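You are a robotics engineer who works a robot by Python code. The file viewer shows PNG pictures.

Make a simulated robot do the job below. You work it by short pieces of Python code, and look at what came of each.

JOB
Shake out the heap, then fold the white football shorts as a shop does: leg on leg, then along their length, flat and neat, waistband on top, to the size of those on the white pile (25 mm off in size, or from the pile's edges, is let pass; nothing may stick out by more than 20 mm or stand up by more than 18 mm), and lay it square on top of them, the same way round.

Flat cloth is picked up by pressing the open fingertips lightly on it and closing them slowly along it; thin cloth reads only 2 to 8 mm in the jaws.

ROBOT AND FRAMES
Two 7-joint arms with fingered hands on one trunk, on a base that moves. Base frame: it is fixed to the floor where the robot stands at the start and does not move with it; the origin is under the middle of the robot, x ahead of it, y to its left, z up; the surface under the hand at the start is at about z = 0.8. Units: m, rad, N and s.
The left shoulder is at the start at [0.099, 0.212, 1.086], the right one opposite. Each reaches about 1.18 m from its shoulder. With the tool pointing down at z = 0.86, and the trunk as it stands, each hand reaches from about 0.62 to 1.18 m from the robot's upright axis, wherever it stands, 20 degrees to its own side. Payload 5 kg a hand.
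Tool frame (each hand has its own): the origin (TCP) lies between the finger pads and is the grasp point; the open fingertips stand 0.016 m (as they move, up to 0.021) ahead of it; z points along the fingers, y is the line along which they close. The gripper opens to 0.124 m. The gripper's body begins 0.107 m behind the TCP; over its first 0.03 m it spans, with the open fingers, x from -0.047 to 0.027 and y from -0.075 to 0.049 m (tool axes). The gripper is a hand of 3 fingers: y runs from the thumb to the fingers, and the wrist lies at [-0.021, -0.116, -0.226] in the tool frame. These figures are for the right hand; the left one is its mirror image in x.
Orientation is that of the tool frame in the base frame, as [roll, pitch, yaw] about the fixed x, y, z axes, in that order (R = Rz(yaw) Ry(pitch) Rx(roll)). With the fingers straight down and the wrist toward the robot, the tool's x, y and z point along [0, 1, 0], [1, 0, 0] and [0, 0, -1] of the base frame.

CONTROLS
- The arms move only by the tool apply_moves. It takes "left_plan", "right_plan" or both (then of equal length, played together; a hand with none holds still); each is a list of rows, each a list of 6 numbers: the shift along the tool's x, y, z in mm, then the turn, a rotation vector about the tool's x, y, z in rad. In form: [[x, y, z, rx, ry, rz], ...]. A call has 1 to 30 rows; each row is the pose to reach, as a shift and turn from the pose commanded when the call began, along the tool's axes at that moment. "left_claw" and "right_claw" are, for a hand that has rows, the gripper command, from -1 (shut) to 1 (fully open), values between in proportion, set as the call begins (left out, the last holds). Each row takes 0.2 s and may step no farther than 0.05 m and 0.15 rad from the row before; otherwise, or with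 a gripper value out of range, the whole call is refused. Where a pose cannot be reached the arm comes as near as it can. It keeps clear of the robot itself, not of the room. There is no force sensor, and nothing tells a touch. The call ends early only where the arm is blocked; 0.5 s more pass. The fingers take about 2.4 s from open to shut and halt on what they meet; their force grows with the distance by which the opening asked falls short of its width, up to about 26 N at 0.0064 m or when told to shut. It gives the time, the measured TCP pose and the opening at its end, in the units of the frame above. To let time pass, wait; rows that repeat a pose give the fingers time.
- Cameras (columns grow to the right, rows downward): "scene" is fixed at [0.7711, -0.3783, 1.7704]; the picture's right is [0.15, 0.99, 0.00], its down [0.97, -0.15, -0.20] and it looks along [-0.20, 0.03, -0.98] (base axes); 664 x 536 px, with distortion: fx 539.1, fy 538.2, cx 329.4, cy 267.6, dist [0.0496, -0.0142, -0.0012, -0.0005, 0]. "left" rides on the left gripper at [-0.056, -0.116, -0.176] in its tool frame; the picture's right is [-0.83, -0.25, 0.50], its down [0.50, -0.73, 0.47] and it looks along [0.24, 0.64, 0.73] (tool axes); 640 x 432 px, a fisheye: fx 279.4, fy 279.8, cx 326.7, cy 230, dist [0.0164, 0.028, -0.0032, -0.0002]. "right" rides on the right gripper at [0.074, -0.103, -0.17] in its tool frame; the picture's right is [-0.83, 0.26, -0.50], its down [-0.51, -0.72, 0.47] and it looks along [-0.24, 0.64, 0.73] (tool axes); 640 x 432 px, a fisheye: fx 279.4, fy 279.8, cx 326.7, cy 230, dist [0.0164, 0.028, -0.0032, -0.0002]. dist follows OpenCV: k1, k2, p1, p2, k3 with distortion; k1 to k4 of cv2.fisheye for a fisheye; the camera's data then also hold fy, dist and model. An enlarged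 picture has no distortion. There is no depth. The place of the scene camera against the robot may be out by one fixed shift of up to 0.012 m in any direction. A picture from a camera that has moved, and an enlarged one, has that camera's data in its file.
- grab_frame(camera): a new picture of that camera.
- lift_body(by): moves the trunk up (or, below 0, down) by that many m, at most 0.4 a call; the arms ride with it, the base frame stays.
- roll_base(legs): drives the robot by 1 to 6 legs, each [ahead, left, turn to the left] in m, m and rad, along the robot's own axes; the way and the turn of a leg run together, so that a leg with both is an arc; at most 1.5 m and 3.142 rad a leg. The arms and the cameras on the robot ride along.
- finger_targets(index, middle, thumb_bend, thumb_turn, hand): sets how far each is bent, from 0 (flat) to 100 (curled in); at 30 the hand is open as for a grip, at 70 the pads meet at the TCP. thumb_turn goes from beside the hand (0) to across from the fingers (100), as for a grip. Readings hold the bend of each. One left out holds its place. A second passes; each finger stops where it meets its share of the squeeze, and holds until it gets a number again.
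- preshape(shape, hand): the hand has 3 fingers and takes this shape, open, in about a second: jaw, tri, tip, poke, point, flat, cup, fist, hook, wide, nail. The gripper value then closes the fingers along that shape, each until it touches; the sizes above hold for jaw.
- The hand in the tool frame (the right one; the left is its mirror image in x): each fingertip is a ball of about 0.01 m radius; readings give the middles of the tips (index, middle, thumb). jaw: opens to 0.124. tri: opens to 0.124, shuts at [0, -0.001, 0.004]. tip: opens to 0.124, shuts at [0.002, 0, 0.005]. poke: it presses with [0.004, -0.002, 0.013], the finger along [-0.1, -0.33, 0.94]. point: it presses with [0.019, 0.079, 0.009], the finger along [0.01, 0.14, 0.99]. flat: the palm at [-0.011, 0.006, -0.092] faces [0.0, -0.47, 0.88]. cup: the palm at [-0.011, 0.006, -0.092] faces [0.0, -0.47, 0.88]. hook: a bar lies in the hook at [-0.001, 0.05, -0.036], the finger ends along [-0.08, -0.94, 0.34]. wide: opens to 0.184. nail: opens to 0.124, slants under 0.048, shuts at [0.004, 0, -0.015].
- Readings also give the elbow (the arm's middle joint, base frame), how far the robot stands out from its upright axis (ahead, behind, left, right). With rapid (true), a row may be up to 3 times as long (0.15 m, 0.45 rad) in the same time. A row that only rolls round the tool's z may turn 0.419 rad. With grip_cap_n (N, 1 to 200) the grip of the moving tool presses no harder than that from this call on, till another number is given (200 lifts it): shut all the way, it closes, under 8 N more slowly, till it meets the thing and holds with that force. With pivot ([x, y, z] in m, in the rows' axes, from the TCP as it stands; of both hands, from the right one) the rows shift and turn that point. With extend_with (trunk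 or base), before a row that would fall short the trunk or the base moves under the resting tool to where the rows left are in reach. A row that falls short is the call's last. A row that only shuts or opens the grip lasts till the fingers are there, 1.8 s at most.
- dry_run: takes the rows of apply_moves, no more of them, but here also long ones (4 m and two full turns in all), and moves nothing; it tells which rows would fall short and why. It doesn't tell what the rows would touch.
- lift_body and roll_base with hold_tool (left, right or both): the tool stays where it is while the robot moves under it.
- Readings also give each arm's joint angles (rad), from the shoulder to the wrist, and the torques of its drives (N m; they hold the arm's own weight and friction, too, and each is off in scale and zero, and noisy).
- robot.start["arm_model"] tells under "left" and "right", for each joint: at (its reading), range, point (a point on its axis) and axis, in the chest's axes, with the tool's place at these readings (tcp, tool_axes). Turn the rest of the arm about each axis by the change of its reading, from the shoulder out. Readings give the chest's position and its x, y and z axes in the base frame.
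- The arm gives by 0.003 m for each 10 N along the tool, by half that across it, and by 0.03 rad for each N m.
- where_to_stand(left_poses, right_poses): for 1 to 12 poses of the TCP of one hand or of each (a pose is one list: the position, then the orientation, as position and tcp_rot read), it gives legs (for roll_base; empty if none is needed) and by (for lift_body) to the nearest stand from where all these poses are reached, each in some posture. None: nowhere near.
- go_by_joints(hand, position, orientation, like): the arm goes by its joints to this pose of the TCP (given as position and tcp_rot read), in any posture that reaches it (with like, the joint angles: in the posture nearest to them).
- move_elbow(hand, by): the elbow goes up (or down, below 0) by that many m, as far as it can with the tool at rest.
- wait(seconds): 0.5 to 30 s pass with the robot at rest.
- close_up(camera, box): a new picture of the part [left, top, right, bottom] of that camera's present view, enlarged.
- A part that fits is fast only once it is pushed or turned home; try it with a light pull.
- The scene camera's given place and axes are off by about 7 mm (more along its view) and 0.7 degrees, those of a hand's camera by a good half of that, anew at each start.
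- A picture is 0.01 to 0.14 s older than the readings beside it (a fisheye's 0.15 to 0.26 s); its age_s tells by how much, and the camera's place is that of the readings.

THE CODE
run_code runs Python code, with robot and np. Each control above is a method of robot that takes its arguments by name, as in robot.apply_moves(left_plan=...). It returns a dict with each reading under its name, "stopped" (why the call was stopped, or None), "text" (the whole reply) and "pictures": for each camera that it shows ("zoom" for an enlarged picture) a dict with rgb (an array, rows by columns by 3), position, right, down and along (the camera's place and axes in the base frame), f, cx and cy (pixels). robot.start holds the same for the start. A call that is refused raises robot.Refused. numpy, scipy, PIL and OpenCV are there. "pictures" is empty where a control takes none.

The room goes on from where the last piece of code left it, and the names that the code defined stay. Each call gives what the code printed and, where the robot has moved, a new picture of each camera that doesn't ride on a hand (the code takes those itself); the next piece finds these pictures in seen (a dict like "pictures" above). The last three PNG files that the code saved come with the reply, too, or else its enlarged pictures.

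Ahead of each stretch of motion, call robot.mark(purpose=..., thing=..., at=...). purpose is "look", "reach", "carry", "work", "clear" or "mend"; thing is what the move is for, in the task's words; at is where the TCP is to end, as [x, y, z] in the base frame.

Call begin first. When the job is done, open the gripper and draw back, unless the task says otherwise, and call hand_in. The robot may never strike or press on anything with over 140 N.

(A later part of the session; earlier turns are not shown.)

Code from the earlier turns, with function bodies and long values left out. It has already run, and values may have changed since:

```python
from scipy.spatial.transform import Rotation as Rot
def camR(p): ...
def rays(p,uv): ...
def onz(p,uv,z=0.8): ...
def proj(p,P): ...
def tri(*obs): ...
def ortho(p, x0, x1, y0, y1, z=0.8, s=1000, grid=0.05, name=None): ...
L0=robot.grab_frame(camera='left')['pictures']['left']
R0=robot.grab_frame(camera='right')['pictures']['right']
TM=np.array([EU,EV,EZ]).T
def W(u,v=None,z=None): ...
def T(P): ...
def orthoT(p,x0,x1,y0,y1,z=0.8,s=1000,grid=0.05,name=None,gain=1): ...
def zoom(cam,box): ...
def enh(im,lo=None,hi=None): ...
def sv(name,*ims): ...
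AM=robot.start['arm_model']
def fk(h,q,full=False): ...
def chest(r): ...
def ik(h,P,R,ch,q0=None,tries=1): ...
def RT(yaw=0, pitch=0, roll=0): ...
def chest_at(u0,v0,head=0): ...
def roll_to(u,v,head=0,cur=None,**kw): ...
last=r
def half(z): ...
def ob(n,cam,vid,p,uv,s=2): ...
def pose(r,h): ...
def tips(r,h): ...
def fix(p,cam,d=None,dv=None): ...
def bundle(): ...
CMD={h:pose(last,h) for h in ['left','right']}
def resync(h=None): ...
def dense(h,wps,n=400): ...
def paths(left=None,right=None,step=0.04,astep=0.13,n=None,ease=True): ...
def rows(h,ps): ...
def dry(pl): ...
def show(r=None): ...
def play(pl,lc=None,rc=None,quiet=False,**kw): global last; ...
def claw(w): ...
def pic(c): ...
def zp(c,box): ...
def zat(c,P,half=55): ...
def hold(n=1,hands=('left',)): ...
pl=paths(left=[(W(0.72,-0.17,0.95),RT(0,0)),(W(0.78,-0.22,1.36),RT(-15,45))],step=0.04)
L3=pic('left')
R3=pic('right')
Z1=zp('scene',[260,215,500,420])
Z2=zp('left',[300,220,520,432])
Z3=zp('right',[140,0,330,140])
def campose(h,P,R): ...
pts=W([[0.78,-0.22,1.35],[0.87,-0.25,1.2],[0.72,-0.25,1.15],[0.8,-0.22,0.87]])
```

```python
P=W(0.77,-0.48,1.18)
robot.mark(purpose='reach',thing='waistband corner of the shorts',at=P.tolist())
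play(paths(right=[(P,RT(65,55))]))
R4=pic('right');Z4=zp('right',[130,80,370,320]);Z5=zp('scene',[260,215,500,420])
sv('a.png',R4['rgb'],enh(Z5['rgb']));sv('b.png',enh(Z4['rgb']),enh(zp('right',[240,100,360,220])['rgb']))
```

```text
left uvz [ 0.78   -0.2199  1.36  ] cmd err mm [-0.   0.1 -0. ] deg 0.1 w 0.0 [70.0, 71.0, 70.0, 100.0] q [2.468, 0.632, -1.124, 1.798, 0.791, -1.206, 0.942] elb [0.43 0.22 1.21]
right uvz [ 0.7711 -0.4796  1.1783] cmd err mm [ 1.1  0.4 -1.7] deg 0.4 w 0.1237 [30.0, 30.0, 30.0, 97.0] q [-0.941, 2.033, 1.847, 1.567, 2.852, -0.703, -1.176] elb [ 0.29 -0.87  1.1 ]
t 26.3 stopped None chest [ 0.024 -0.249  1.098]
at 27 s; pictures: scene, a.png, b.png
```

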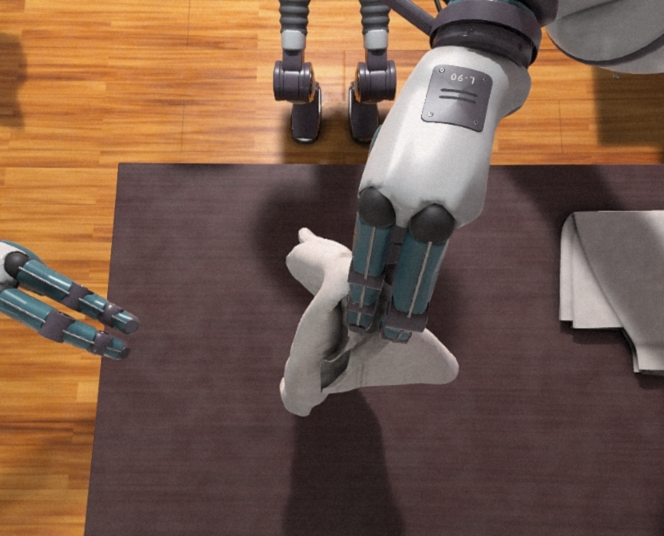

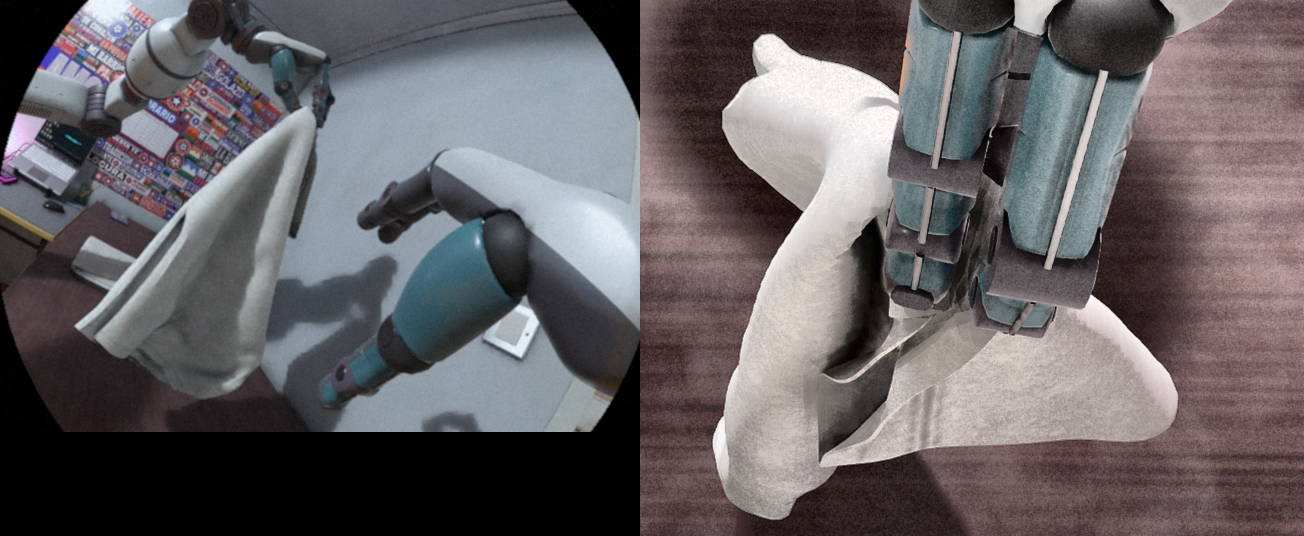

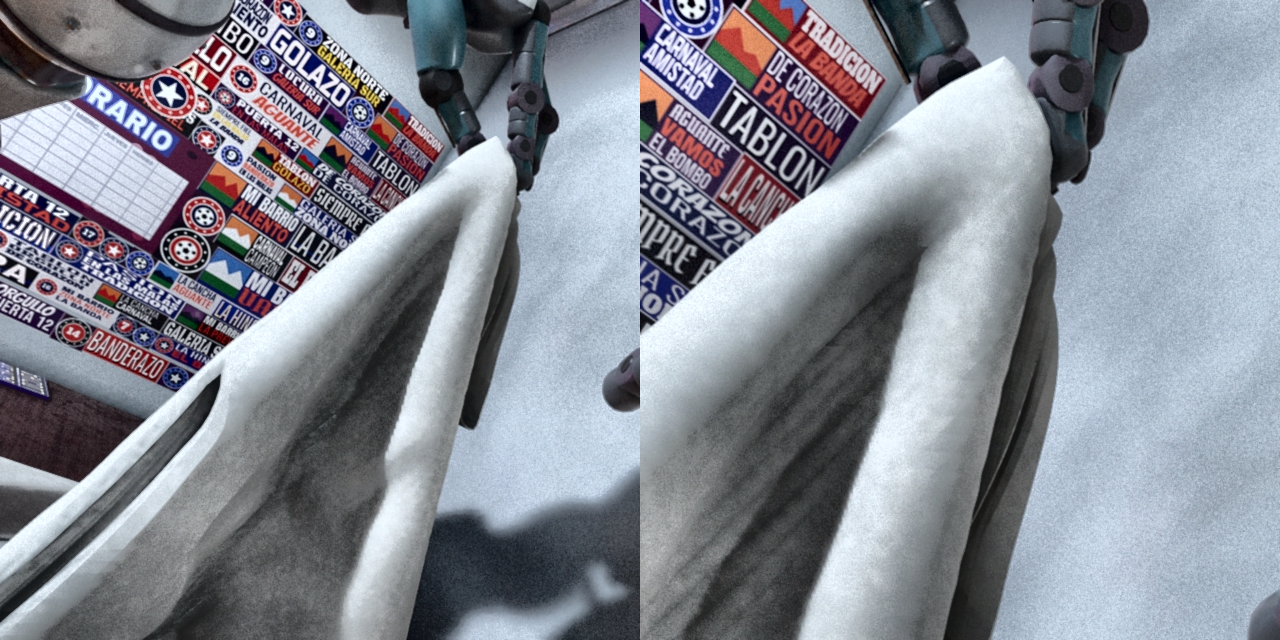

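```python
Z6=zp('right',[255,160,335,250]);Z7=zp('scene',[300,320,411,410])
sv('a.png',enh(Z6['rgb']),enh(Z7['rgb']))
for uv in [(180,375),(182,462)]:
    for u2 in [(474,428),(462,425)]:
        X,e=tri((Z5,uv),(Z4,u2));print(np.round(T(X),4),np.round(e,4))
X,e=tri((Z5,(125,35)),(R4,(77,326)));print(np.round(T(X),4),np.round(e,4))
print(np.round(T(tips(last,'left')),3))
```

```text
[ 0.8228 -0.27    1.1851] [0.0163 0.0163]
[ 0.8195 -0.2675  1.1827] [0.0122 0.0122]
[ 0.8447 -0.2615  1.185 ] [0.0029 0.0029]
[ 0.8411 -0.2591  1.1826] [0.0015 0.0015]
[ 0.6125 -0.2989  0.9614] [0.0012 0.0012]
[[ 0.784 -0.228  1.359]
 [ 0.79  -0.206  1.36 ]
 [ 0.772 -0.217  1.345]]
at 28 s; pictures: a.png
```

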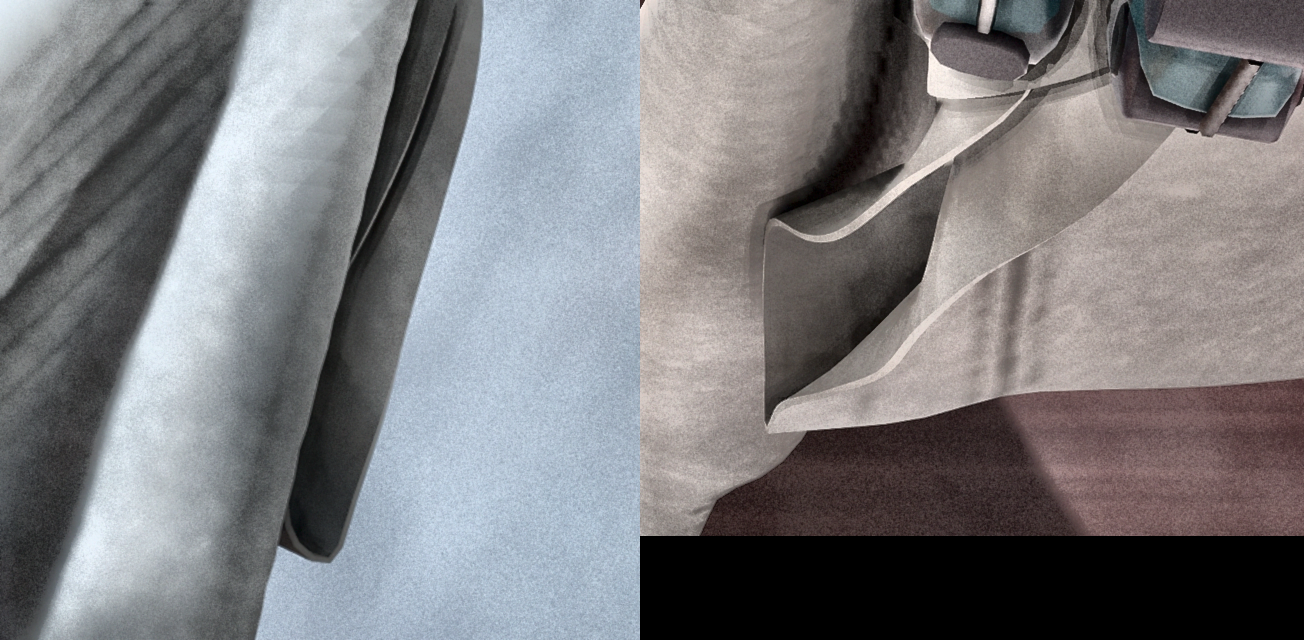

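```python
def RZY(z,y):
    z=np.array(z,float);z/=np.linalg.norm(z);y=np.array(y,float);y-=z*(y@z);y/=np.linalg.norm(y)
    return TM@np.array([np.cross(y,z),y,z]).T
def sols(h,P,R,n=25,ch=None):
    ch=ch or chest(last);rg=np.array(AM[h]['range']);rng=np.random.default_rng(1);out=[]
    for k in range(n):
        e,q=ik(h,P,R,ch,q0=rng.uniform(rg[:,0]*0.8,rg[:,1]*0.8))
        if e<0.002:
            pts=fk(h,q,True)[2];out.append((np.minimum(q-rg[:,0],rg[:,1]-q).min(),q,T(ch[0]+ch[1]@pts[3])))
    out.sort(key=lambda t:-t[0]);return out
Rg=RZY((-0.3,0.95,0),(0.95*0.75,0.3*0.75,0.66))
Pg=W(0.842,-0.24,1.198)
for m,q,e in sols('right',Pg,Rg)[:12]: print(round(m,2),np.round(q,2),np.round(e,2))
Ppre=Pg-0.085*Rg[:,2]
pl=paths(right=[(Ppre,Rg)]);dry(pl)
q=np.array(last['right_joint angles'])
for P,R in pl['right']:
    e,q=ik('right',P,R,chest(last),q0=q);print(round(e,4),np.round(q,2))
```

```text
0.77 [ 2.15  0.59 -1.44  1.2   0.42  0.8   2.23] [ 0.46 -0.7   1.07]
0.71 [ 2.1   0.59 -1.34  1.2   0.31  0.78  2.29] [ 0.46 -0.69  1.05]
0.62 [ 2.03  0.57 -1.21  1.2   0.16  0.77  2.38] [ 0.46 -0.69  1.03]
0.61 [ 1.68  0.21 -0.29  1.2   2.14 -0.99 -0.14] [ 0.47 -0.55  0.88]
0.58 [ 2.    0.56 -1.15  1.2   0.08  0.76  2.42] [ 0.46 -0.69  1.02]
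0.48 [ 2.33  0.59 -1.76  1.2  -2.38 -0.89 -1.09] [ 0.46 -0.7   1.13]
0.34 [ 1.85  0.47 -0.84  1.2  -0.32  0.78  2.66] [ 0.46 -0.65  0.96]
0.13 [ 1.74  0.34 -0.54  1.2  -0.71  0.87  2.87] [ 0.46 -0.6   0.91]
0.13 [ 1.74  0.34 -0.53  1.2  -0.71  0.87  2.88] [ 0.46 -0.6   0.91]
0.03 [ 1.8  -0.37  0.7   1.2   1.17 -1.63 -0.09] [ 0.47 -0.31  0.93]
0.03 [ 1.69  0.25 -0.36  1.2  -0.93  0.95  2.97] [ 0.47 -0.57  0.89]
0.03 [ 2.1   0.59 -1.34  1.2  -2.83 -0.78 -0.85] [ 0.46 -0.7   1.05]
10 rows: right hand would fall short: row 7, 8, 9, 10 (row 7: joint 1, 5 at its end (1 is at the shoulder); short by 0.02 m and 0.14 rad; another posture of the arm reaches the last pose; with extend_with the robot looks for a place from which the rows are in reach)
right fingertips at the last pose, as now bent (base frame): [[0.851, -0.445, 1.251], [0.868, -0.442, 1.233], [0.751, -0.462, 1.149]]
0.0 [-1.01  2.08  1.93  1.53  2.83 -0.74 -1.11]
0.0 [-1.05  2.13  1.98  1.48  2.83 -0.77 -1.04]
0.0 [-1.09  2.19  2.04  1.43  2.83 -0.8  -0.96]
0.0009 [-1.12  2.26  2.09  1.37  2.83 -0.83 -0.88]
0.0068 [-1.12  2.33  2.1   1.3   2.83 -0.87 -0.79]
0.0128 [-1.12  2.39  2.11  1.22  2.83 -0.91 -0.7 ]
0.0187 [-1.12  2.46  2.13  1.14  2.83 -0.95 -0.61]
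0.0239 [-1.12  2.53  2.15  1.06  2.83 -0.99 -0.54]
0.0304 [-1.12  2.54  2.14  1.08  2.83 -0.94 -0.46]
0.0378 [-1.12  2.54  2.12  1.1   2.83 -0.89 -0.39]
at 28 s; pictures: scene
```

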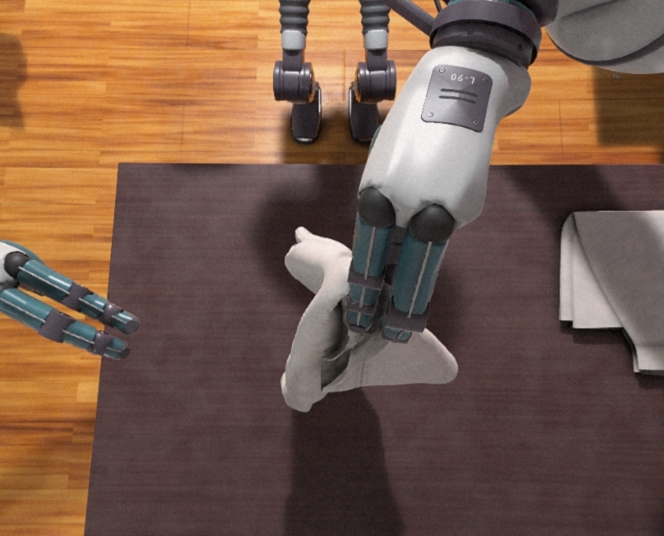

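```python
def simj(h,q0,q1,n=9):
    cp,cR=chest(last)
    for s in np.linspace(0,1,n):
        q=np.array(q0)*(1-s)+np.array(q1)*s;P,R,pts=fk(h,q,True)
        print(round(s,2),'tcp',np.round(T(cp+cR@P),2),'wr',np.round(T(cp+cR@pts[5]),2),'el',np.round(T(cp+cR@pts[3]),2))
Ppre=Pg-0.14*Rg[:,2]
S=sols('right',Ppre,Rg,40)
for m,q,e in S[:14]: print(round(m,2),np.round(q,2),np.round(e,2))
simj('right',last['right_joint angles'],S[0][1])
c=[s for s in S if s[1][5]<0 and s[1][4]>0 and s[1][1]<1.5][0];print(c)
simj('right',last['right_joint angles'],c[1])
```

```text
0.7 [ 2.25  0.62 -1.63  0.93  0.51  1.1   2.31] [ 0.45 -0.71  1.1 ]
0.6 [ 1.77  0.2  -0.01  0.93  2.01 -1.31 -0.17] [ 0.48 -0.56  0.92]
0.59 [ 2.13  0.61 -1.35  0.93  0.26  1.06  2.42] [ 0.45 -0.71  1.06]
0.57 [ 2.11  0.61 -1.31  0.93  0.22  1.06  2.43] [ 0.45 -0.71  1.06]
0.55 [ 2.1   0.61 -1.27  0.93  0.18  1.05  2.45] [ 0.45 -0.7   1.05]
0.54 [ 1.78  0.14  0.13  0.93  1.87 -1.37 -0.15] [ 0.49 -0.53  0.92]
0.5 [ 2.05  0.59 -1.15  0.93  0.07  1.05  2.5 ] [ 0.45 -0.7   1.04]
0.5 [ 2.05  0.59 -1.15  0.93  0.06  1.05  2.51] [ 0.45 -0.7   1.04]
0.41 [ 2.34  0.61 -1.82  0.93 -2.45 -1.14 -0.91] [ 0.45 -0.71  1.13]
0.39 [ 2.33  0.61 -1.81  0.93 -2.47 -1.14 -0.9 ] [ 0.45 -0.71  1.13]
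0.33 [ 1.91  0.51 -0.79  0.93 -0.3   1.07  2.67] [ 0.46 -0.67  0.99]
0.23 [ 1.85  0.45 -0.59  0.93 -0.52  1.1   2.77] [ 0.46 -0.65  0.96]
0.21 [ 1.84  0.43 -0.54  0.93 -0.57  1.11  2.79] [ 0.47 -0.64  0.96]
0.21 [ 2.54  0.51 -2.36  0.93 -1.99 -1.32 -1.04] [ 0.46 -0.67  1.2 ]
0.0 tcp [ 0.77 -0.48  1.18] wr [ 0.68 -0.72  1.21] el [ 0.29 -0.87  1.1 ]
0.12 tcp [ 0.82 -0.7   1.19] wr [ 0.63 -0.86  1.25] el [ 0.2  -0.91  1.15]
0.25 tcp [ 0.79 -0.95  1.19] wr [ 0.54 -1.    1.22] el [ 0.11 -0.93  1.13]
0.38 tcp [ 0.73 -1.12  1.13] wr [ 0.48 -1.09  1.12] el [ 0.07 -0.94  1.06]
0.5 tcp [ 0.73 -1.16  1.04] wr [ 0.49 -1.11  0.99] el [ 0.08 -0.93  0.98]
0.62 tcp [ 0.81 -1.06  0.98] wr [ 0.58 -1.03  0.88] el [ 0.16 -0.89  0.91]
0.75 tcp [ 0.91 -0.85  1.02] wr [ 0.71 -0.89  0.87] el [ 0.27 -0.84  0.91]
0.88 tcp [ 0.94 -0.59  1.12] wr [ 0.82 -0.74  0.95] el [ 0.38 -0.78  0.98]
1.0 tcp [ 0.88 -0.37  1.2 ] wr [ 0.88 -0.61  1.11] el [ 0.45 -0.71  1.1 ]
(np.float64(0.6048918440004695), array([ 1.77300842,  0.20346184, -0.01131235,  0.92824505,  2.0080238 ,
       -1.30912537, -0.17117141]), array([ 0.48243983, -0.5560367 ,  0.92337339]))
0.0 tcp [ 0.77 -0.48  1.18] wr [ 0.68 -0.72  1.21] el [ 0.29 -0.87  1.1 ]
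0.12 tcp [ 0.74 -0.69  1.25] wr [ 0.59 -0.89  1.3 ] el [ 0.18 -0.92  1.14]
0.25 tcp [ 0.65 -0.89  1.27] wr [ 0.46 -1.04  1.31] el [ 0.08 -0.94  1.1 ]
0.38 tcp [ 0.56 -1.03  1.21] wr [ 0.34 -1.16  1.22] el [ 0.02 -0.93  1.01]
0.5 tcp [ 0.54 -1.09  1.08] wr [ 0.31 -1.2   1.06] el [ 0.02 -0.9   0.9 ]
0.62 tcp [ 0.61 -1.03  0.97] wr [ 0.4  -1.16  0.91] el [ 0.1  -0.85  0.81]
0.75 tcp [ 0.75 -0.88  0.94] wr [ 0.58 -1.04  0.84] el [ 0.24 -0.77  0.77]
0.88 tcp [ 0.86 -0.64  1.03] wr [ 0.77 -0.85  0.91] el [ 0.38 -0.67  0.81]
1.0 tcp [ 0.88 -0.37  1.2 ] wr [ 0.88 -0.61  1.11] el [ 0.48 -0.56  0.92]
at 28 s; pictures: none, as the robot has not moved
```

```python
def dev(h,q0,q1,n=15):
    cp,cR=chest(last);Ps=np.array([cp+cR@fk(h,np.array(q0)*(1-s)+np.array(q1)*s)[0] for s in np.linspace(0,1,n)])
    a,b=Ps[0],Ps[-1];t=np.clip((Ps-a)@(b-a)/max((b-a)@(b-a),1e-9),0,1)
    return np.linalg.norm(Ps-(a+t[:,None]*(b-a)),axis=1).max(),min(a[2],b[2])-Ps[:,2].min(),T(Ps)[:,1].max()
q0=last['right_joint angles'];res=[]
for P in [(0.6,-0.5,1.18),(0.55,-0.6,1.18),(0.65,-0.6,1.18),(0.7,-0.7,1.18),(0.6,-0.7,1.15),(0.7,-0.55,1.18)]:
    for o in [(65,55),(45,45),(65,35)]:
        for m,q,e in sols('right',W(P),RT(*o),8):
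            if q[1]<1.4 and q[0]>1.0: res.append((dev('right',q0,q),P,o,round(m,2),np.round(q,2),np.round(e,2)))
res.sort(key=lambda t:t[0][0])
for r_ in res[:14]: print(np.round(r_[0],2),*r_[1:])
```

```text
[ 0.1   0.01 -0.48] (0.55, -0.6, 1.18) (45, 45) 0.38 [ 1.01  1.09  0.43  2.13  1.83 -1.09 -0.16] [ 0.15 -0.89  0.9 ]
[ 0.1   0.   -0.48] (0.6, -0.7, 1.15) (45, 45) 0.64 [ 1.03  1.03  0.43  1.88  1.9  -1.21 -0.43] [ 0.16 -0.88  0.89]
[ 0.11  0.   -0.48] (0.6, -0.7, 1.15) (45, 45) 0.64 [ 1.06  1.    0.43  1.88  1.87 -1.25 -0.41] [ 0.17 -0.87  0.88]
[ 0.12  0.   -0.48] (0.6, -0.7, 1.15) (65, 55) 0.49 [ 1.11  1.06  0.26  1.65  2.37 -1.28 -0.8 ] [ 0.18 -0.88  0.9 ]
[ 0.12  0.02 -0.48] (0.55, -0.6, 1.18) (45, 45) 0.38 [ 1.12  0.97  0.42  2.13  1.75 -1.23 -0.13] [ 0.19 -0.86  0.87]
[ 0.12  0.   -0.48] (0.55, -0.6, 1.18) (65, 35) 0.62 [ 1.35  1.14  0.07  1.89  2.15 -1.35 -0.44] [ 0.2  -0.9   0.96]
[ 0.14  0.01 -0.48] (0.55, -0.6, 1.18) (65, 55) 0.57 [ 1.07  1.01  0.33  1.94  2.25 -1.14 -0.57] [ 0.18 -0.87  0.88]
[ 0.14  0.01 -0.48] (0.6, -0.7, 1.15) (65, 35) 0.42 [ 1.4   1.02  0.14  1.62  2.06 -1.59 -0.6 ] [ 0.24 -0.87  0.93]
[ 0.15  0.01 -0.48] (0.55, -0.6, 1.18) (65, 35) 0.54 [ 1.38  1.02  0.14  1.89  2.05 -1.46 -0.38] [ 0.24 -0.87  0.93]
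[ 0.16  0.01 -0.48] (0.6, -0.7, 1.15) (65, 55) 0.59 [ 1.2   0.89  0.35  1.65  2.18 -1.42 -0.68] [ 0.23 -0.84  0.86]
[ 0.16  0.02 -0.48] (0.65, -0.6, 1.18) (45, 45) 0.58 [ 1.3   1.07  0.06  1.93  1.79 -1.03 -0.26] [ 0.21 -0.88  0.93]
[ 0.17  0.02 -0.48] (0.6, -0.7, 1.15) (65, 35) 0.3 [ 1.44  0.9   0.23  1.62  1.95 -1.71 -0.55] [ 0.28 -0.84  0.91]
[ 0.22  0.05 -0.48] (0.65, -0.6, 1.18) (45, 45) 0.58 [ 1.36  0.82  0.21  1.93  1.6  -1.31 -0.22] [ 0.28 -0.81  0.87]
[ 0.22  0.03 -0.48] (0.65, -0.6, 1.18) (65, 55) 0.71 [ 1.35  0.91  0.08  1.72  2.15 -1.2  -0.63] [ 0.26 -0.84  0.89]
at 28 s; pictures: none, as the robot has not moved
```

```python
def eul(R): return Rot.from_matrix(R).as_euler('xyz').tolist()
P=W(0.65,-0.60,1.18);R=RT(50,45)
e,q=ik('right',P,R,chest(last),q0=[1.3,1.07,0.06,1.93,1.85,-1.05,-0.3]);print(e,q,dev('right',last['right_joint angles'],q))
robot.mark(purpose='mend',thing='right arm posture, to reach the waistband corner',at=P.tolist())
try:
    last=robot.go_by_joints(hand='right',position=P.tolist(),orientation=eul(R),like=q.tolist())
    CMD['right']=(P,R);show()
except robot.Refused as ex: print('refused',ex)
Rg=RZY((-0.28,0.92,-0.28),(0.76,0.38,0.52))
Ppre=Pg-0.075*Rg[:,2]
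pl=paths(right=[(Ppre,Rg),(Pg,Rg)]);dry(pl)
q=np.array(last['right_joint angles'])
for P,R in pl['right']:
    e,q=ik('right',P,R,chest(last),q0=q);print(round(e,4),np.round(q,2),np.round(T(chest(last)[0]+chest(last)[1]@fk('right',q,True)[2][3]),2))
R5=pic('right');Z8=zat('right',W(0.82,-0.25,1.22),70);Z9=zp('scene',[300,320,411,410])
sv('a.png',enh(Z8['rgb']),enh(Z9['rgb']))
```

```text
2.693712825918824e-07 [ 1.34068924  1.04817761  0.03735934  1.87333173  1.87979175 -1.08814062
 -0.35597604] (np.float64(0.17347649993166483), np.float64(0.021736645493207307), np.float64(-0.48010198739950516))
left uvz [ 0.7802 -0.2199  1.36  ] cmd err mm [ 0.2  0.1 -0. ] deg 0.1 w 0.0 [70.0, 71.0, 70.0, 100.0] q [2.47, 0.632, -1.124, 1.798, 0.791, -1.206, 0.942] elb [0.43 0.22 1.21]
right uvz [ 0.6505 -0.5995  1.1803] cmd err mm [0.5 0.5 0.3] deg 0.2 w 0.1237 [30.0, 30.0, 30.0, 97.0] q [0.621, 2.135, -0.068, 1.876, 0.606, 0.635, 1.372] elb [ 0.08 -0.87  1.34]
t 34.5 stopped None chest [ 0.025 -0.249  1.098]
15 rows: every row is in reach
right fingertips at the last pose, as now bent (base frame): [[0.845, -0.348, 1.241], [0.859, -0.351, 1.221], [0.734, -0.389, 1.16]]
0.0 [0.5  2.17 0.03 1.81 0.65 0.68 1.41] [ 0.11 -0.85  1.35]
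0.0 [0.37 2.22 0.11 1.73 0.7  0.73 1.45] [ 0.15 -0.84  1.36]
0.0 [0.25 2.28 0.19 1.64 0.75 0.78 1.51] [ 0.19 -0.82  1.37]
0.0 [0.15 2.35 0.25 1.55 0.8  0.85 1.57] [ 0.23 -0.8   1.37]
0.0 [0.05 2.41 0.31 1.45 0.84 0.91 1.65] [ 0.27 -0.77  1.37]
0.0 [-0.04  2.47  0.35  1.36  0.89  0.97  1.74] [ 0.31 -0.75  1.36]
0.0 [-0.13  2.52  0.41  1.28  0.9   1.01  1.83] [ 0.34 -0.73  1.35]
0.0 [-0.22  2.53  0.54  1.2   0.85  1.01  1.95] [ 0.37 -0.72  1.33]
0.0 [-0.32  2.53  0.68  1.14  0.78  1.01  2.07] [ 0.39 -0.71  1.3 ]
0.0 [-0.41  2.54  0.83  1.11  0.7   0.99  2.18] [ 0.41 -0.71  1.27]
0.0 [-0.5   2.54  0.99  1.09  0.61  0.97  2.29] [ 0.42 -0.71  1.24]
0.0 [-0.57  2.54  1.12  1.09  0.53  0.93  2.37] [ 0.43 -0.71  1.22]
0.0 [-0.6   2.54  1.19  1.14  0.49  0.87  2.38] [ 0.44 -0.71  1.21]
0.0 [-0.63  2.54  1.23  1.18  0.47  0.82  2.37] [ 0.44 -0.7   1.2 ]
0.0 [-0.64  2.54  1.25  1.22  0.46  0.77  2.35] [ 0.44 -0.7   1.2 ]
at 35 s; pictures: scene, a.png
```

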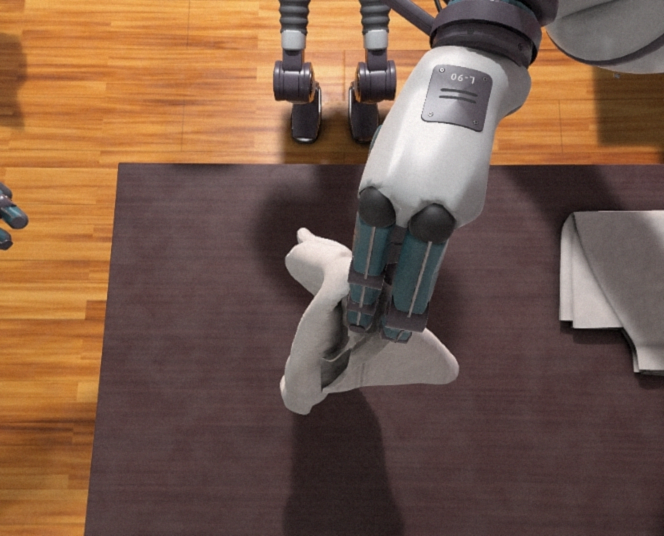

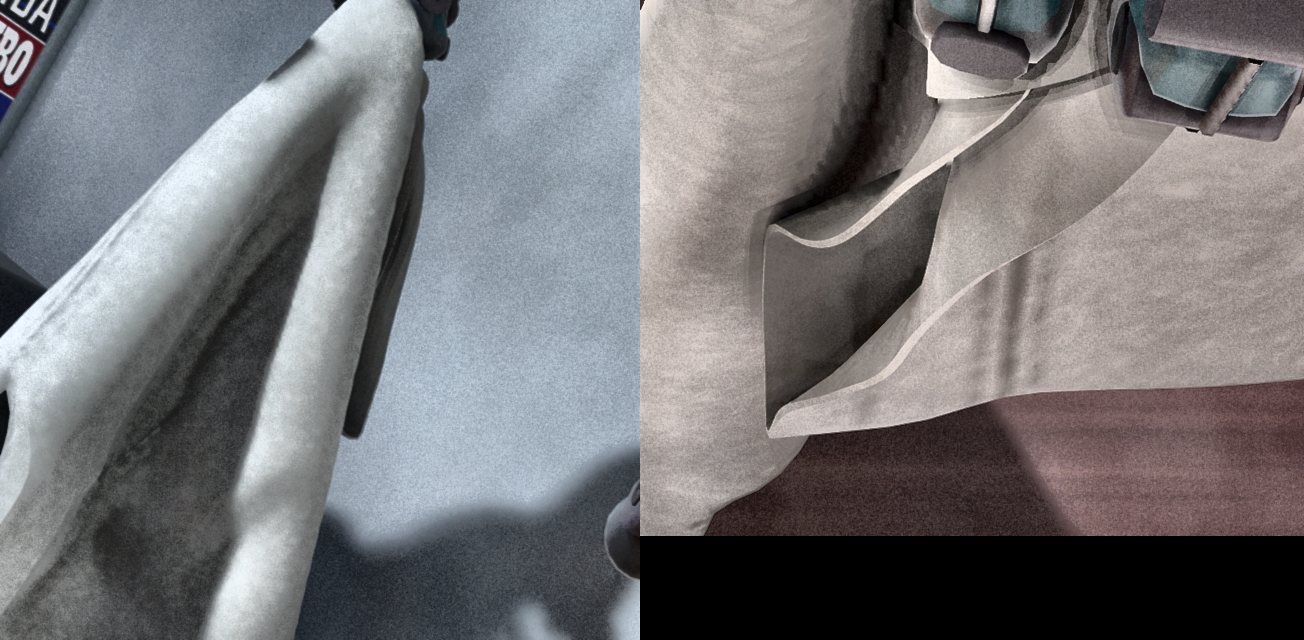

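```python
X,e=tri((Z9,(129,434)),(Z8,(354,437)),(Z6,(318,560)));print(np.round(T(X),4),np.round(e,4));CB=X
wp=[(Ppre,Rg),(Pg,Rg),(W(0.76,-0.30,1.38),RT(30,45)),(W(0.76,-0.45,1.36),RT(20,40)),(W(0.92,-0.45,1.25),RT(10,30)),(W(0.52,-0.45,0.83),RT(30,30))]
print(robot.dry_run(right_plan=rows('right',wp))['text'])
pl=paths(right=wp,step=0.05)
q=np.array(last['right_joint angles'])
for i,(P,R) in enumerate(pl['right']):
    e,q=ik('right',P,R,chest(last),q0=q)
    if i%3==0: print(np.round(T(P),2),round(e,4),np.round(q,2),np.round(T(chest(last)[0]+chest(last)[1]@fk('right',q,True)[2][3]),2))
```

```text
[ 0.8436 -0.2606  1.1836] [0.0003 0.0022 0.002 ]
right hand would fall short: row 3, 4, 5, 6 (row 3: joint 2 at its end (1 is at the shoulder); short by 0.032 m and 0.192 rad; the last pose is in reach with the trunk moved by 0.05 m; with extend_with the robot looks for a place from which the rows are in reach)
right fingertips at the last pose, as now bent (base frame): [[0.497, -0.497, 0.862], [0.507, -0.52, 0.862], [0.384, -0.549, 0.792]]
[ 0.67 -0.59  1.19] 0.0 [0.5  2.17 0.02 1.81 0.64 0.68 1.41] [ 0.11 -0.85  1.35]
[ 0.74 -0.54  1.2 ] 0.0 [0.21 2.31 0.22 1.6  0.77 0.81 1.53] [ 0.21 -0.81  1.37]
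[ 0.81 -0.48  1.21] 0.0 [-0.02  2.46  0.34  1.39  0.87  0.95  1.71] [ 0.3  -0.75  1.37]
[ 0.85 -0.41  1.22] 0.0 [-0.23  2.53  0.54  1.2   0.86  1.02  1.96] [ 0.37 -0.72  1.33]
[ 0.87 -0.34  1.22] 0.0 [-0.48  2.54  0.95  1.09  0.63  0.97  2.26] [ 0.42 -0.71  1.25]
[ 0.84 -0.24  1.2 ] 0.0 [-0.65  2.54  1.27  1.21  0.44  0.78  2.37] [ 0.44 -0.7   1.19]
[ 0.83 -0.24  1.22] 0.0 [-0.5   2.46  1.2   1.4   0.34  0.53  2.32] [ 0.4  -0.74  1.24]
[ 0.8  -0.26  1.28] 0.0 [-0.2   2.45  1.    1.56  0.23  0.29  2.39] [ 0.34 -0.74  1.33]
[ 0.78 -0.28  1.35] 0.0 [0.14 2.54 0.74 1.66 0.08 0.13 2.54] [ 0.26 -0.71  1.43]
[ 0.76 -0.3   1.38] 0.0255 [ 0.29  2.54  0.65  1.74 -0.5   0.03  2.97] [ 0.21 -0.72  1.46]
[ 0.76 -0.42  1.37] 0.0137 [ 0.45  2.54  0.4   1.77 -0.45  0.09  2.97] [ 0.15 -0.72  1.47]
[ 0.81 -0.46  1.33] 0.0258 [ 0.34  2.54  0.4   1.66 -0.47  0.14  2.97] [ 0.19 -0.72  1.46]
[ 0.92 -0.45  1.26] 0.0483 [ 0.01  2.54  0.6   1.4  -0.57  0.23  2.97] [ 0.3  -0.72  1.4 ]
[ 0.92 -0.45  1.19] 0.0399 [-0.02  2.54  0.55  1.47 -0.57  0.14  2.97] [ 0.31 -0.72  1.39]
[ 0.9  -0.45  1.13] 0.0277 [-0.02  2.54  0.47  1.59 -0.58  0.02  2.97] [ 0.31 -0.72  1.39]
[ 0.86 -0.45  1.06] 0.0 [-0.09  2.41  0.6   1.77  0.71 -0.27  1.53] [ 0.31 -0.76  1.34]
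[ 0.8  -0.45  1.  ] 0.0 [-0.18  2.24  0.69  1.95  0.52 -0.36  1.54] [ 0.29 -0.82  1.28]
[ 0.72 -0.45  0.94] 0.0 [-0.25  2.06  0.72  2.15  0.34 -0.44  1.55] [ 0.25 -0.87  1.22]
[ 0.62 -0.45  0.88] 0.0 [-0.32  1.89  0.7   2.35  0.17 -0.51  1.53] [ 0.2  -0.91  1.16]
[ 0.52 -0.45  0.83] 0.0144 [-0.61  1.66  0.86  2.48  0.11 -0.45  1.34] [ 0.11 -0.94  1.09]
at 35 s; pictures: scene
```

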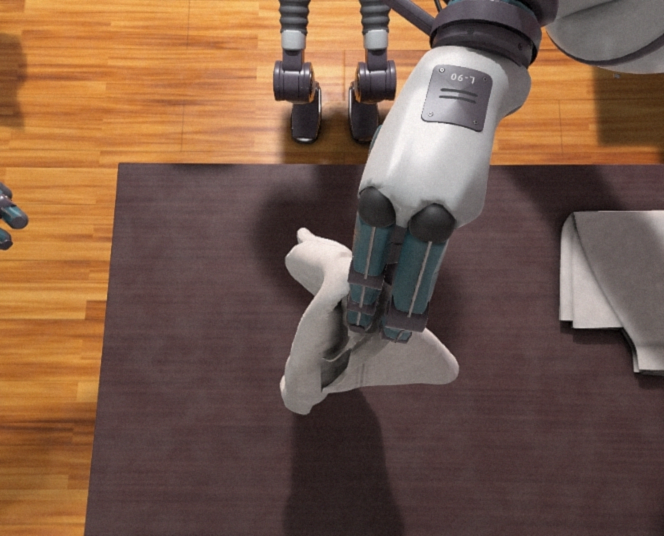

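```python
def swivel(h,P,R,q0,n=14):
    # family of solutions around q0
    out=[]
    for sgn in (1,-1):
        q=np.array(q0,float)
        for k in range(n):
            J=np.zeros((6,7));p0,r0=fk(h,q)
            for i in range(7):
                d=q.copy();d[i]+=1e-5;p1,r1=fk(h,d);J[:,i]=np.r_[p1-p0,Rot.from_matrix(r1@r0.T).as_rotvec()]/1e-5
            nv=np.linalg.svd(J)[2][-1]
            if k==0: nv*=sgn*np.sign(nv[2]+1e-9)
            else: nv*=np.sign(nv@pv)
            pv=nv;e,q2=ik(h,P,R,chest(last),q0=q+0.25*nv)
            if e>0.002 or np.linalg.norm(q2-q)<0.05: break
            q=q2;out.append(q)
    return sorted(out,key=lambda q:q[2])
def elb(h,q): c=chest(last);return np.round(T(c[0]+c[1]@fk(h,q,True)[2][3]),2)
for Rr in [Rg,RZY((-0.2,0.87,-0.45),(0.8,0.4,0.45)),RZY((-0.2,0.95,-0.25),(0.9,0.25,0.25))]:
  for P in [Pg,Pg-0.075*Rr[:,2]]:
    e,q=ik('right',P,Rr,chest(last),q0=[1.7,0.3,-0.3,1.2,2.1,-1,-0.14])
    print('---',np.round(T(P),2))
    for q in swivel('right',P,Rr,q,5)[:6]: print(np.round(q,2),elb('right',q),np.round(dev('right',last['right_joint angles'],q),2))
print()
for P,o in [((0.65,-0.6,1.18),(50,45)),((0.72,-0.55,1.2),(65,40)),((0.75,-0.5,1.22),(80,40))]:
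    e,q=ik('right',W(P),RT(*o),chest(last),q0=[1.4,1.0,0,1.8,1.9,-1,-0.3]);print(P,o)
    for q in swivel('right',W(P),RT(*o),q,4): print(np.round(q,2),elb('right',q),np.round(dev('right',last['right_joint angles'],q),2))
```

```text
--- [ 0.84 -0.24  1.2 ]
[ 2.12  0.6  -1.18  1.22  2.77 -0.76 -0.3 ] [ 0.46 -0.7   1.06] [ 0.32  0.15 -0.24]
[ 2.04  0.57 -1.04  1.22  2.61 -0.79 -0.2 ] [ 0.46 -0.69  1.04] [ 0.32  0.14 -0.24]
[ 1.98  0.53 -0.9   1.22  2.44 -0.83 -0.12] [ 0.46 -0.68  1.01] [ 0.32  0.13 -0.24]
[ 1.91  0.47 -0.76  1.22  2.28 -0.89 -0.04] [ 0.47 -0.66  0.99] [ 0.31  0.12 -0.24]
[ 1.86  0.41 -0.61  1.22  2.13 -0.96  0.02] [ 0.47 -0.63  0.96] [ 0.32  0.12 -0.24]
[ 1.77  0.25 -0.32  1.22  1.83 -1.13  0.11] [ 0.48 -0.57  0.92] [ 0.32  0.11 -0.24]
--- [ 0.86 -0.31  1.22]
[ 2.16  0.62 -1.19  1.09  2.82 -0.9  -0.32] [ 0.45 -0.71  1.08] [ 0.36  0.15 -0.31]
[ 2.09  0.59 -1.04  1.09  2.66 -0.93 -0.23] [ 0.46 -0.7   1.06] [ 0.35  0.14 -0.31]
[ 2.02  0.55 -0.88  1.09  2.5  -0.97 -0.16] [ 0.46 -0.69  1.03] [ 0.35  0.13 -0.31]
[ 1.96  0.5  -0.73  1.09  2.34 -1.02 -0.09] [ 0.47 -0.67  1.01] [ 0.35  0.12 -0.31]
[ 1.91  0.44 -0.58  1.09  2.18 -1.08 -0.03] [ 0.47 -0.65  0.99] [ 0.35  0.11 -0.31]
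[ 1.84  0.3  -0.27  1.09  1.87 -1.24  0.05] [ 0.48 -0.59  0.96] [ 0.36  0.09 -0.31]
--- [ 0.84 -0.24  1.2 ]
[ 2.23  0.64 -1.3   1.28  2.56 -0.7  -0.1 ] [ 0.45 -0.72  1.11] [ 0.3   0.12 -0.24]
[ 2.16  0.61 -1.15  1.28  2.4  -0.75 -0.01] [ 0.45 -0.71  1.08] [ 0.3   0.11 -0.24]
[ 2.08  0.58 -1.01  1.28  2.25 -0.81  0.07] [ 0.46 -0.7   1.05] [ 0.3   0.11 -0.24]
[ 2.    0.53 -0.86  1.28  2.1  -0.88  0.13] [ 0.46 -0.68  1.02] [ 0.3   0.1  -0.24]
[ 1.94  0.47 -0.7   1.28  1.95 -0.96  0.18] [ 0.47 -0.66  1.  ] [ 0.3   0.1  -0.24]
[ 1.83  0.31 -0.4   1.28  1.67 -1.15  0.24] [ 0.48 -0.59  0.95] [ 0.31  0.1  -0.24]
--- [ 0.86 -0.31  1.23]
[ 2.28  0.66 -1.3   1.17  2.63 -0.84 -0.14] [ 0.44 -0.73  1.13] [ 0.34  0.12 -0.31]
[ 2.21  0.64 -1.14  1.17  2.47 -0.88 -0.06] [ 0.44 -0.72  1.1 ] [ 0.33  0.11 -0.31]
[ 2.13  0.61 -0.99  1.17  2.32 -0.93  0.01] [ 0.45 -0.71  1.08] [ 0.33  0.1  -0.31]
[ 2.06  0.56 -0.83  1.17  2.17 -0.99  0.07] [ 0.46 -0.69  1.05] [ 0.33  0.09 -0.31]
[ 2.    0.5  -0.67  1.17  2.02 -1.07  0.12] [ 0.47 -0.67  1.03] [ 0.33  0.08 -0.31]
[ 1.9   0.35 -0.36  1.17  1.73 -1.24  0.18] [ 0.48 -0.61  0.98] [ 0.34  0.07 -0.31]
--- [ 0.84 -0.24  1.2 ]
[ 2.18  0.68 -1.28  1.38  2.5  -0.56  0.26] [ 0.44 -0.73  1.09] [ 0.27  0.1  -0.24]
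[ 2.1   0.66 -1.14  1.38  2.34 -0.6   0.36] [ 0.44 -0.73  1.06] [ 0.27  0.09 -0.24]
[ 2.02  0.62 -1.    1.38  2.19 -0.66  0.44] [ 0.45 -0.71  1.03] [ 0.27  0.09 -0.24]
[ 1.95  0.57 -0.86  1.38  2.04 -0.74  0.51] [ 0.45 -0.7   1.  ] [ 0.27  0.09 -0.24]
[ 1.87  0.51 -0.71  1.38  1.89 -0.82  0.56] [ 0.46 -0.67  0.97] [ 0.27  0.09 -0.24]
[ 1.76  0.35 -0.41  1.38  1.62 -1.03  0.61] [ 0.47 -0.61  0.92] [ 0.28  0.09 -0.24]
--- [ 0.86 -0.31  1.22]
[ 2.21  0.73 -1.27  1.29  2.6  -0.68  0.17] [ 0.42 -0.75  1.1 ] [ 0.3   0.1  -0.31]
[ 2.13  0.7  -1.13  1.29  2.45 -0.72  0.26] [ 0.43 -0.74  1.07] [ 0.3   0.09 -0.31]
[ 2.05  0.67 -0.98  1.29  2.29 -0.78  0.34] [ 0.43 -0.73  1.05] [ 0.3   0.09 -0.31]
[ 1.97  0.62 -0.83  1.29  2.14 -0.84  0.41] [ 0.44 -0.72  1.02] [ 0.3   0.08 -0.31]
[ 1.91  0.56 -0.67  1.29  2.   -0.92  0.46] [ 0.45 -0.7   0.99] [ 0.3   0.07 -0.31]
[ 1.81  0.4  -0.37  1.29  1.72 -1.11  0.53] [ 0.47 -0.64  0.94] [ 0.31  0.07 -0.31]

(0.65, -0.6, 1.18) (50, 45)
[ 1.62  1.42 -0.55  1.87  2.31 -0.74 -0.61] [ 0.14 -0.93  1.06] [ 0.19  0.01 -0.6 ]
[ 1.49  1.37 -0.37  1.87  2.24 -0.78 -0.56] [ 0.15 -0.93  1.04] [ 0.19  0.01 -0.6 ]
[ 1.4   1.29 -0.22  1.87  2.13 -0.85 -0.49] [ 0.16 -0.92  1.01] [ 0.18  0.01 -0.6 ]
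[ 1.35  1.19 -0.08  1.87  2.02 -0.95 -0.42] [ 0.19 -0.9   0.97] [ 0.18  0.   -0.6 ]
[ 1.36  0.93  0.12  1.87  1.78 -1.21 -0.32] [ 0.26 -0.85  0.9 ] [ 0.19  0.   -0.6 ]
[ 1.39  0.79  0.21  1.87  1.68 -1.36 -0.3 ] [ 0.3  -0.81  0.87] [ 0.2  0.  -0.6]
[ 1.44  0.66  0.29  1.87  1.57 -1.51 -0.29] [ 0.34 -0.76  0.85] [ 0.21  0.   -0.6 ]
[ 1.5   0.52  0.38  1.87  1.47 -1.66 -0.3 ] [ 0.37 -0.71  0.85] [ 0.22  0.   -0.6 ]
(0.72, -0.55, 1.2) (65, 40)
[ 2.05  1.13 -0.89  1.55  2.36 -1.05 -0.74] [ 0.27 -0.88  1.07] [ 0.29  0.05 -0.55]
[ 1.94  1.08 -0.72  1.55  2.26 -1.11 -0.68] [ 0.29 -0.87  1.05] [ 0.28  0.04 -0.55]
[ 1.85  1.01 -0.55  1.55  2.15 -1.18 -0.62] [ 0.31 -0.86  1.02] [ 0.28  0.03 -0.55]
[ 1.77  0.93 -0.38  1.55  2.04 -1.26 -0.57] [ 0.33 -0.84  0.99] [ 0.28  0.03 -0.55]
[ 1.7   0.72 -0.09  1.55  1.8  -1.48 -0.49] [ 0.38 -0.77  0.94] [ 0.28  0.02 -0.55]
[ 1.7   0.6   0.04  1.55  1.68 -1.61 -0.47] [ 0.4  -0.73  0.93] [ 0.29  0.02 -0.55]
[ 1.71  0.48  0.16  1.55  1.56 -1.74 -0.46] [ 0.43 -0.69  0.92] [ 0.3   0.01 -0.55]
[ 1.74  0.36  0.28  1.55  1.43 -1.87 -0.47] [ 0.45 -0.64  0.92] [ 0.31  0.01 -0.55]
(0.75, -0.5, 1.22) (80, 40)
[ 2.17  0.91 -0.96  1.3   2.47 -1.29 -0.9 ] [ 0.36 -0.82  1.09] [ 0.34  0.09 -0.5 ]
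[ 2.07  0.87 -0.79  1.3   2.36 -1.34 -0.84] [ 0.37 -0.81  1.07] [ 0.34  0.08 -0.5 ]
[ 2.    0.8  -0.62  1.3   2.24 -1.41 -0.78] [ 0.39 -0.79  1.04] [ 0.34  0.07 -0.5 ]
[ 1.93  0.73 -0.45  1.3   2.11 -1.48 -0.72] [ 0.4  -0.77  1.02] [ 0.34  0.06 -0.5 ]
[ 1.87  0.54 -0.14  1.3   1.85 -1.68 -0.64] [ 0.44 -0.7   0.98] [ 0.34  0.04 -0.5 ]
[ 1.86  0.44  0.01  1.3   1.72 -1.78 -0.61] [ 0.46 -0.66  0.97] [ 0.35  0.04 -0.5 ]
[ 1.87  0.34  0.15  1.3   1.58 -1.89 -0.61] [ 0.48 -0.62  0.97] [ 0.36  0.03 -0.5 ]
[ 1.88  0.26  0.26  1.3   1.48 -1.98 -0.61] [ 0.49 -0.59  0.97] [ 0.37  0.02 -0.5 ]
at 35 s; pictures: none, as the robot has not moved
```

```python
print(last['text'])
qold=[-0.941, 2.033, 1.847, 1.567, 2.852, -0.703, -1.176];qn=last['right_joint angles']
print(dev('right',qold,qn));simj('right',qold,qn,5)
res=[]
for P in [(0.65,-0.6,1.18),(0.6,-0.6,1.18),(0.55,-0.55,1.18),(0.6,-0.55,1.18),(0.55,-0.62,1.15),(0.6,-0.7,1.15)]:
    for o in [(50,45),(40,55),(55,60),(65,45),(30,45)]:
        e,q=ik('right',W(P),RT(*o),chest(last),q0=[1.3,1.2,0,1.9,1.9,-1,-0.3])
        if e>0.002: continue
        for q in swivel('right',W(P),RT(*o),q,4):
            if q[1]<1.35: res.append((dev('right',qn,q),P,o,np.round(q,2),elb('right',q)))
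res.sort(key=lambda t:t[0][0])
for r_ in res[:14]: print(np.round(r_[0],2),*r_[1:])
```

```text
time: 34.5
left_position: [0.7347, -0.3425, 1.36]
left_tcp_rot: [2.356, 0.0, 1.145]
left_gripper_width: 0.0
left_shape: jaw
left_bend: [70.0, 71.0, 70.0, 100.0]
left_fingertips: [[-0.0066, 0.0036, 0.005], [0.0163, 0.0041, 0.0045], [0.0005, -0.0166, 0.0053]]
left_joint angles: [2.47, 0.632, -1.124, 1.798, 0.791, -1.206, 0.942]
left_joint torques: [37.46, -3.2, 19.31, -2.72, -2.27, 1.58, 0.07]
left_elbow: [0.4559, 0.1489, 1.2072]
right_position: [0.5457, -0.6963, 1.1803]
right_tcp_rot: [2.353, 0.001, 2.28]
right_gripper_width: 0.1237
right_shape: jaw
right_bend: [30.0, 30.0, 30.0, 97.0]
right_fingertips: [[0.0091, 0.0715, 0.0038], [-0.0154, 0.0727, 0.0049], [-0.0002, -0.0722, 0.0023]]
right_joint angles: [0.621, 2.135, -0.068, 1.876, 0.606, 0.635, 1.372]
right_joint torques: [19.39, 29.45, 15.19, -9.7, 1.34, 0.32, 0.47]
right_elbow: [-0.0602, -0.868, 1.339]
trunk travel left (down, up): [-0.275, 0.288]
robot x, y, heading: [-0.0975, -0.2347, -0.161]
stands out: [0.87, 0.3, 0.56, 0.71]
chest position: [-0.0158, -0.25, 1.0976]
chest axes: [[0.7968, -0.1274, -0.5907], [0.1579, 0.9875, 0.0], [0.5833, -0.0933, 0.8069]]
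(np.float64(0.08928606687125308), np.float64(0.030863427432187285), np.float64(-0.4746207097208586))
0.0 tcp [ 0.77 -0.48  1.18] wr [ 0.68 -0.72  1.21] el [ 0.29 -0.87  1.1 ]
0.25 tcp [ 0.83 -0.49  1.15] wr [ 0.67 -0.67  1.24] el [ 0.28 -0.87  1.18]
0.5 tcp [ 0.84 -0.53  1.19] wr [ 0.64 -0.67  1.25] el [ 0.24 -0.86  1.25]
0.75 tcp [ 0.78 -0.55  1.23] wr [ 0.59 -0.72  1.26] el [ 0.17 -0.86  1.31]
1.0 tcp [ 0.65 -0.6   1.18] wr [ 0.51 -0.8   1.26] el [ 0.08 -0.87  1.34]
[ 0.05  0.   -0.55] (0.55, -0.55, 1.18) (40, 55) [ 0.7   1.2   0.52  2.3   1.71 -0.65 -0.02] [ 0.08 -0.91  0.93]
[ 0.05  0.   -0.55] (0.55, -0.55, 1.18) (40, 55) [ 0.54  1.28  0.63  2.3   1.77 -0.55 -0.05] [ 0.06 -0.93  0.97]
[ 0.06  0.   -0.55] (0.55, -0.55, 1.18) (30, 45) [ 0.8   1.32  0.47  2.35  1.43 -0.82  0.35] [ 0.09 -0.93  0.99]
[ 0.06  0.   -0.55] (0.55, -0.55, 1.18) (30, 45) [ 0.95  1.22  0.38  2.35  1.41 -0.94  0.33] [ 0.12 -0.92  0.95]
[ 0.06  0.   -0.55] (0.55, -0.55, 1.18) (40, 55) [ 0.85  1.09  0.46  2.3   1.64 -0.78 -0.  ] [ 0.12 -0.89  0.89]
[ 0.06  0.   -0.55] (0.6, -0.55, 1.18) (40, 55) [ 0.84  1.32  0.28  2.2   1.76 -0.51 -0.09] [ 0.1  -0.93  0.98]
[ 0.06  0.   -0.58] (0.55, -0.62, 1.15) (30, 45) [ 0.43  1.25  0.81  2.27  1.62 -0.79  0.07] [ 0.04 -0.92  0.96]
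[ 0.06  0.   -0.58] (0.55, -0.62, 1.15) (40, 55) [ 0.27  1.23  0.85  2.2   2.07 -0.58 -0.42] [ 0.02 -0.92  0.95]
[ 0.06  0.   -0.59] (0.55, -0.62, 1.15) (30, 45) [ 0.61  1.18  0.69  2.27  1.58 -0.89  0.08] [ 0.07 -0.91  0.92]
[ 0.06  0.   -0.59] (0.55, -0.62, 1.15) (40, 55) [ 0.43  1.17  0.75  2.2   1.98 -0.66 -0.36] [ 0.04 -0.91  0.92]
[ 0.06  0.   -0.57] (0.55, -0.62, 1.15) (30, 45) [ 0.24  1.3   0.95  2.27  1.65 -0.71  0.06] [ 0.02 -0.93  0.98]
[ 0.06  0.   -0.55] (0.6, -0.55, 1.18) (30, 45) [ 1.13  1.3   0.1   2.26  1.39 -0.81  0.33] [ 0.13 -0.92  0.99]
[ 0.06  0.   -0.55] (0.55, -0.55, 1.18) (40, 55) [ 0.36  1.34  0.76  2.3   1.83 -0.47 -0.09] [ 0.04 -0.93  1.  ]
[ 0.06  0.   -0.55] (0.6, -0.55, 1.18) (40, 55) [ 0.95  1.19  0.25  2.2   1.67 -0.65 -0.05] [ 0.13 -0.91  0.94]
at 35 s; pictures: none, as the robot has not moved
```

```python
P=W(0.6,-0.55,1.18);R=RT(40,55)
e,q=ik('right',P,R,chest(last),q0=[1.1,1.1,0.17,2.2,1.6,-0.8,-0.03]);print(e,q,dev('right',last['right_joint angles'],q))
robot.mark(purpose='mend',thing='right arm posture, to reach the waistband corner',at=P.tolist())
try:
    last=robot.go_by_joints(hand='right',position=P.tolist(),orientation=eul(R),like=[float(x) for x in q])
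    CMD['right']=(P,R);show()
except robot.Refused as ex: print('refused',ex)
Rg=RZY((-0.25,0.9,-0.35),(0.78,0.4,0.48));Ppre=Pg-0.075*Rg[:,2]
wp=[(Ppre,Rg),(Pg,Rg),(W(0.76,-0.30,1.38),RT(30,45)),(W(0.76,-0.45,1.36),RT(20,40)),(W(0.92,-0.45,1.25),RT(10,30)),(W(0.55,-0.45,0.83),RT(30,30))]
print(robot.dry_run(right_plan=rows('right',wp))['text'])
dry(paths(right=wp[:2]))
```

```text
2.638674461776775e-07 [ 1.02589136  1.06125574  0.26237561  2.2014969   1.5983458  -0.79013904
 -0.04035857] (np.float64(0.07340433231578607), np.float64(0.0), np.float64(-0.5500360498915584))
left uvz [ 0.7801 -0.2205  1.36  ] cmd err mm [ 0.1 -0.5 -0. ] deg 0.1 w 0.0 [70.0, 71.0, 70.0, 100.0] q [2.47, 0.632, -1.124, 1.798, 0.791, -1.206, 0.942] elb [0.43 0.22 1.21]
right uvz [ 0.5997 -0.5505  1.1801] cmd err mm [-0.3 -0.5  0.1] deg 0.3 w 0.1237 [30.0, 30.0, 30.0, 97.0] q [1.0, 1.909, -0.257, 2.201, 0.888, 0.218, 1.014] elb [ 0.02 -0.92  1.24]
t 36.8 stopped None chest [ 0.025 -0.25   1.098]
right hand would fall short: row 3, 4, 5, 6 (row 3: joint 2, 7 at its end (1 is at the shoulder); short by 0.031 m and 0.175 rad; another posture of the arm reaches the last pose; with extend_with the robot looks for a place from which the rows are in reach)
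right fingertips at the last pose, as now bent (base frame): [[0.527, -0.502, 0.862], [0.537, -0.525, 0.862], [0.413, -0.554, 0.792]]
15 rows: every row is in reach
right fingertips at the last pose, as now bent (base frame): [[0.846, -0.347, 1.238], [0.861, -0.352, 1.218], [0.732, -0.39, 1.163]]
at 37 s; pictures: scene
```

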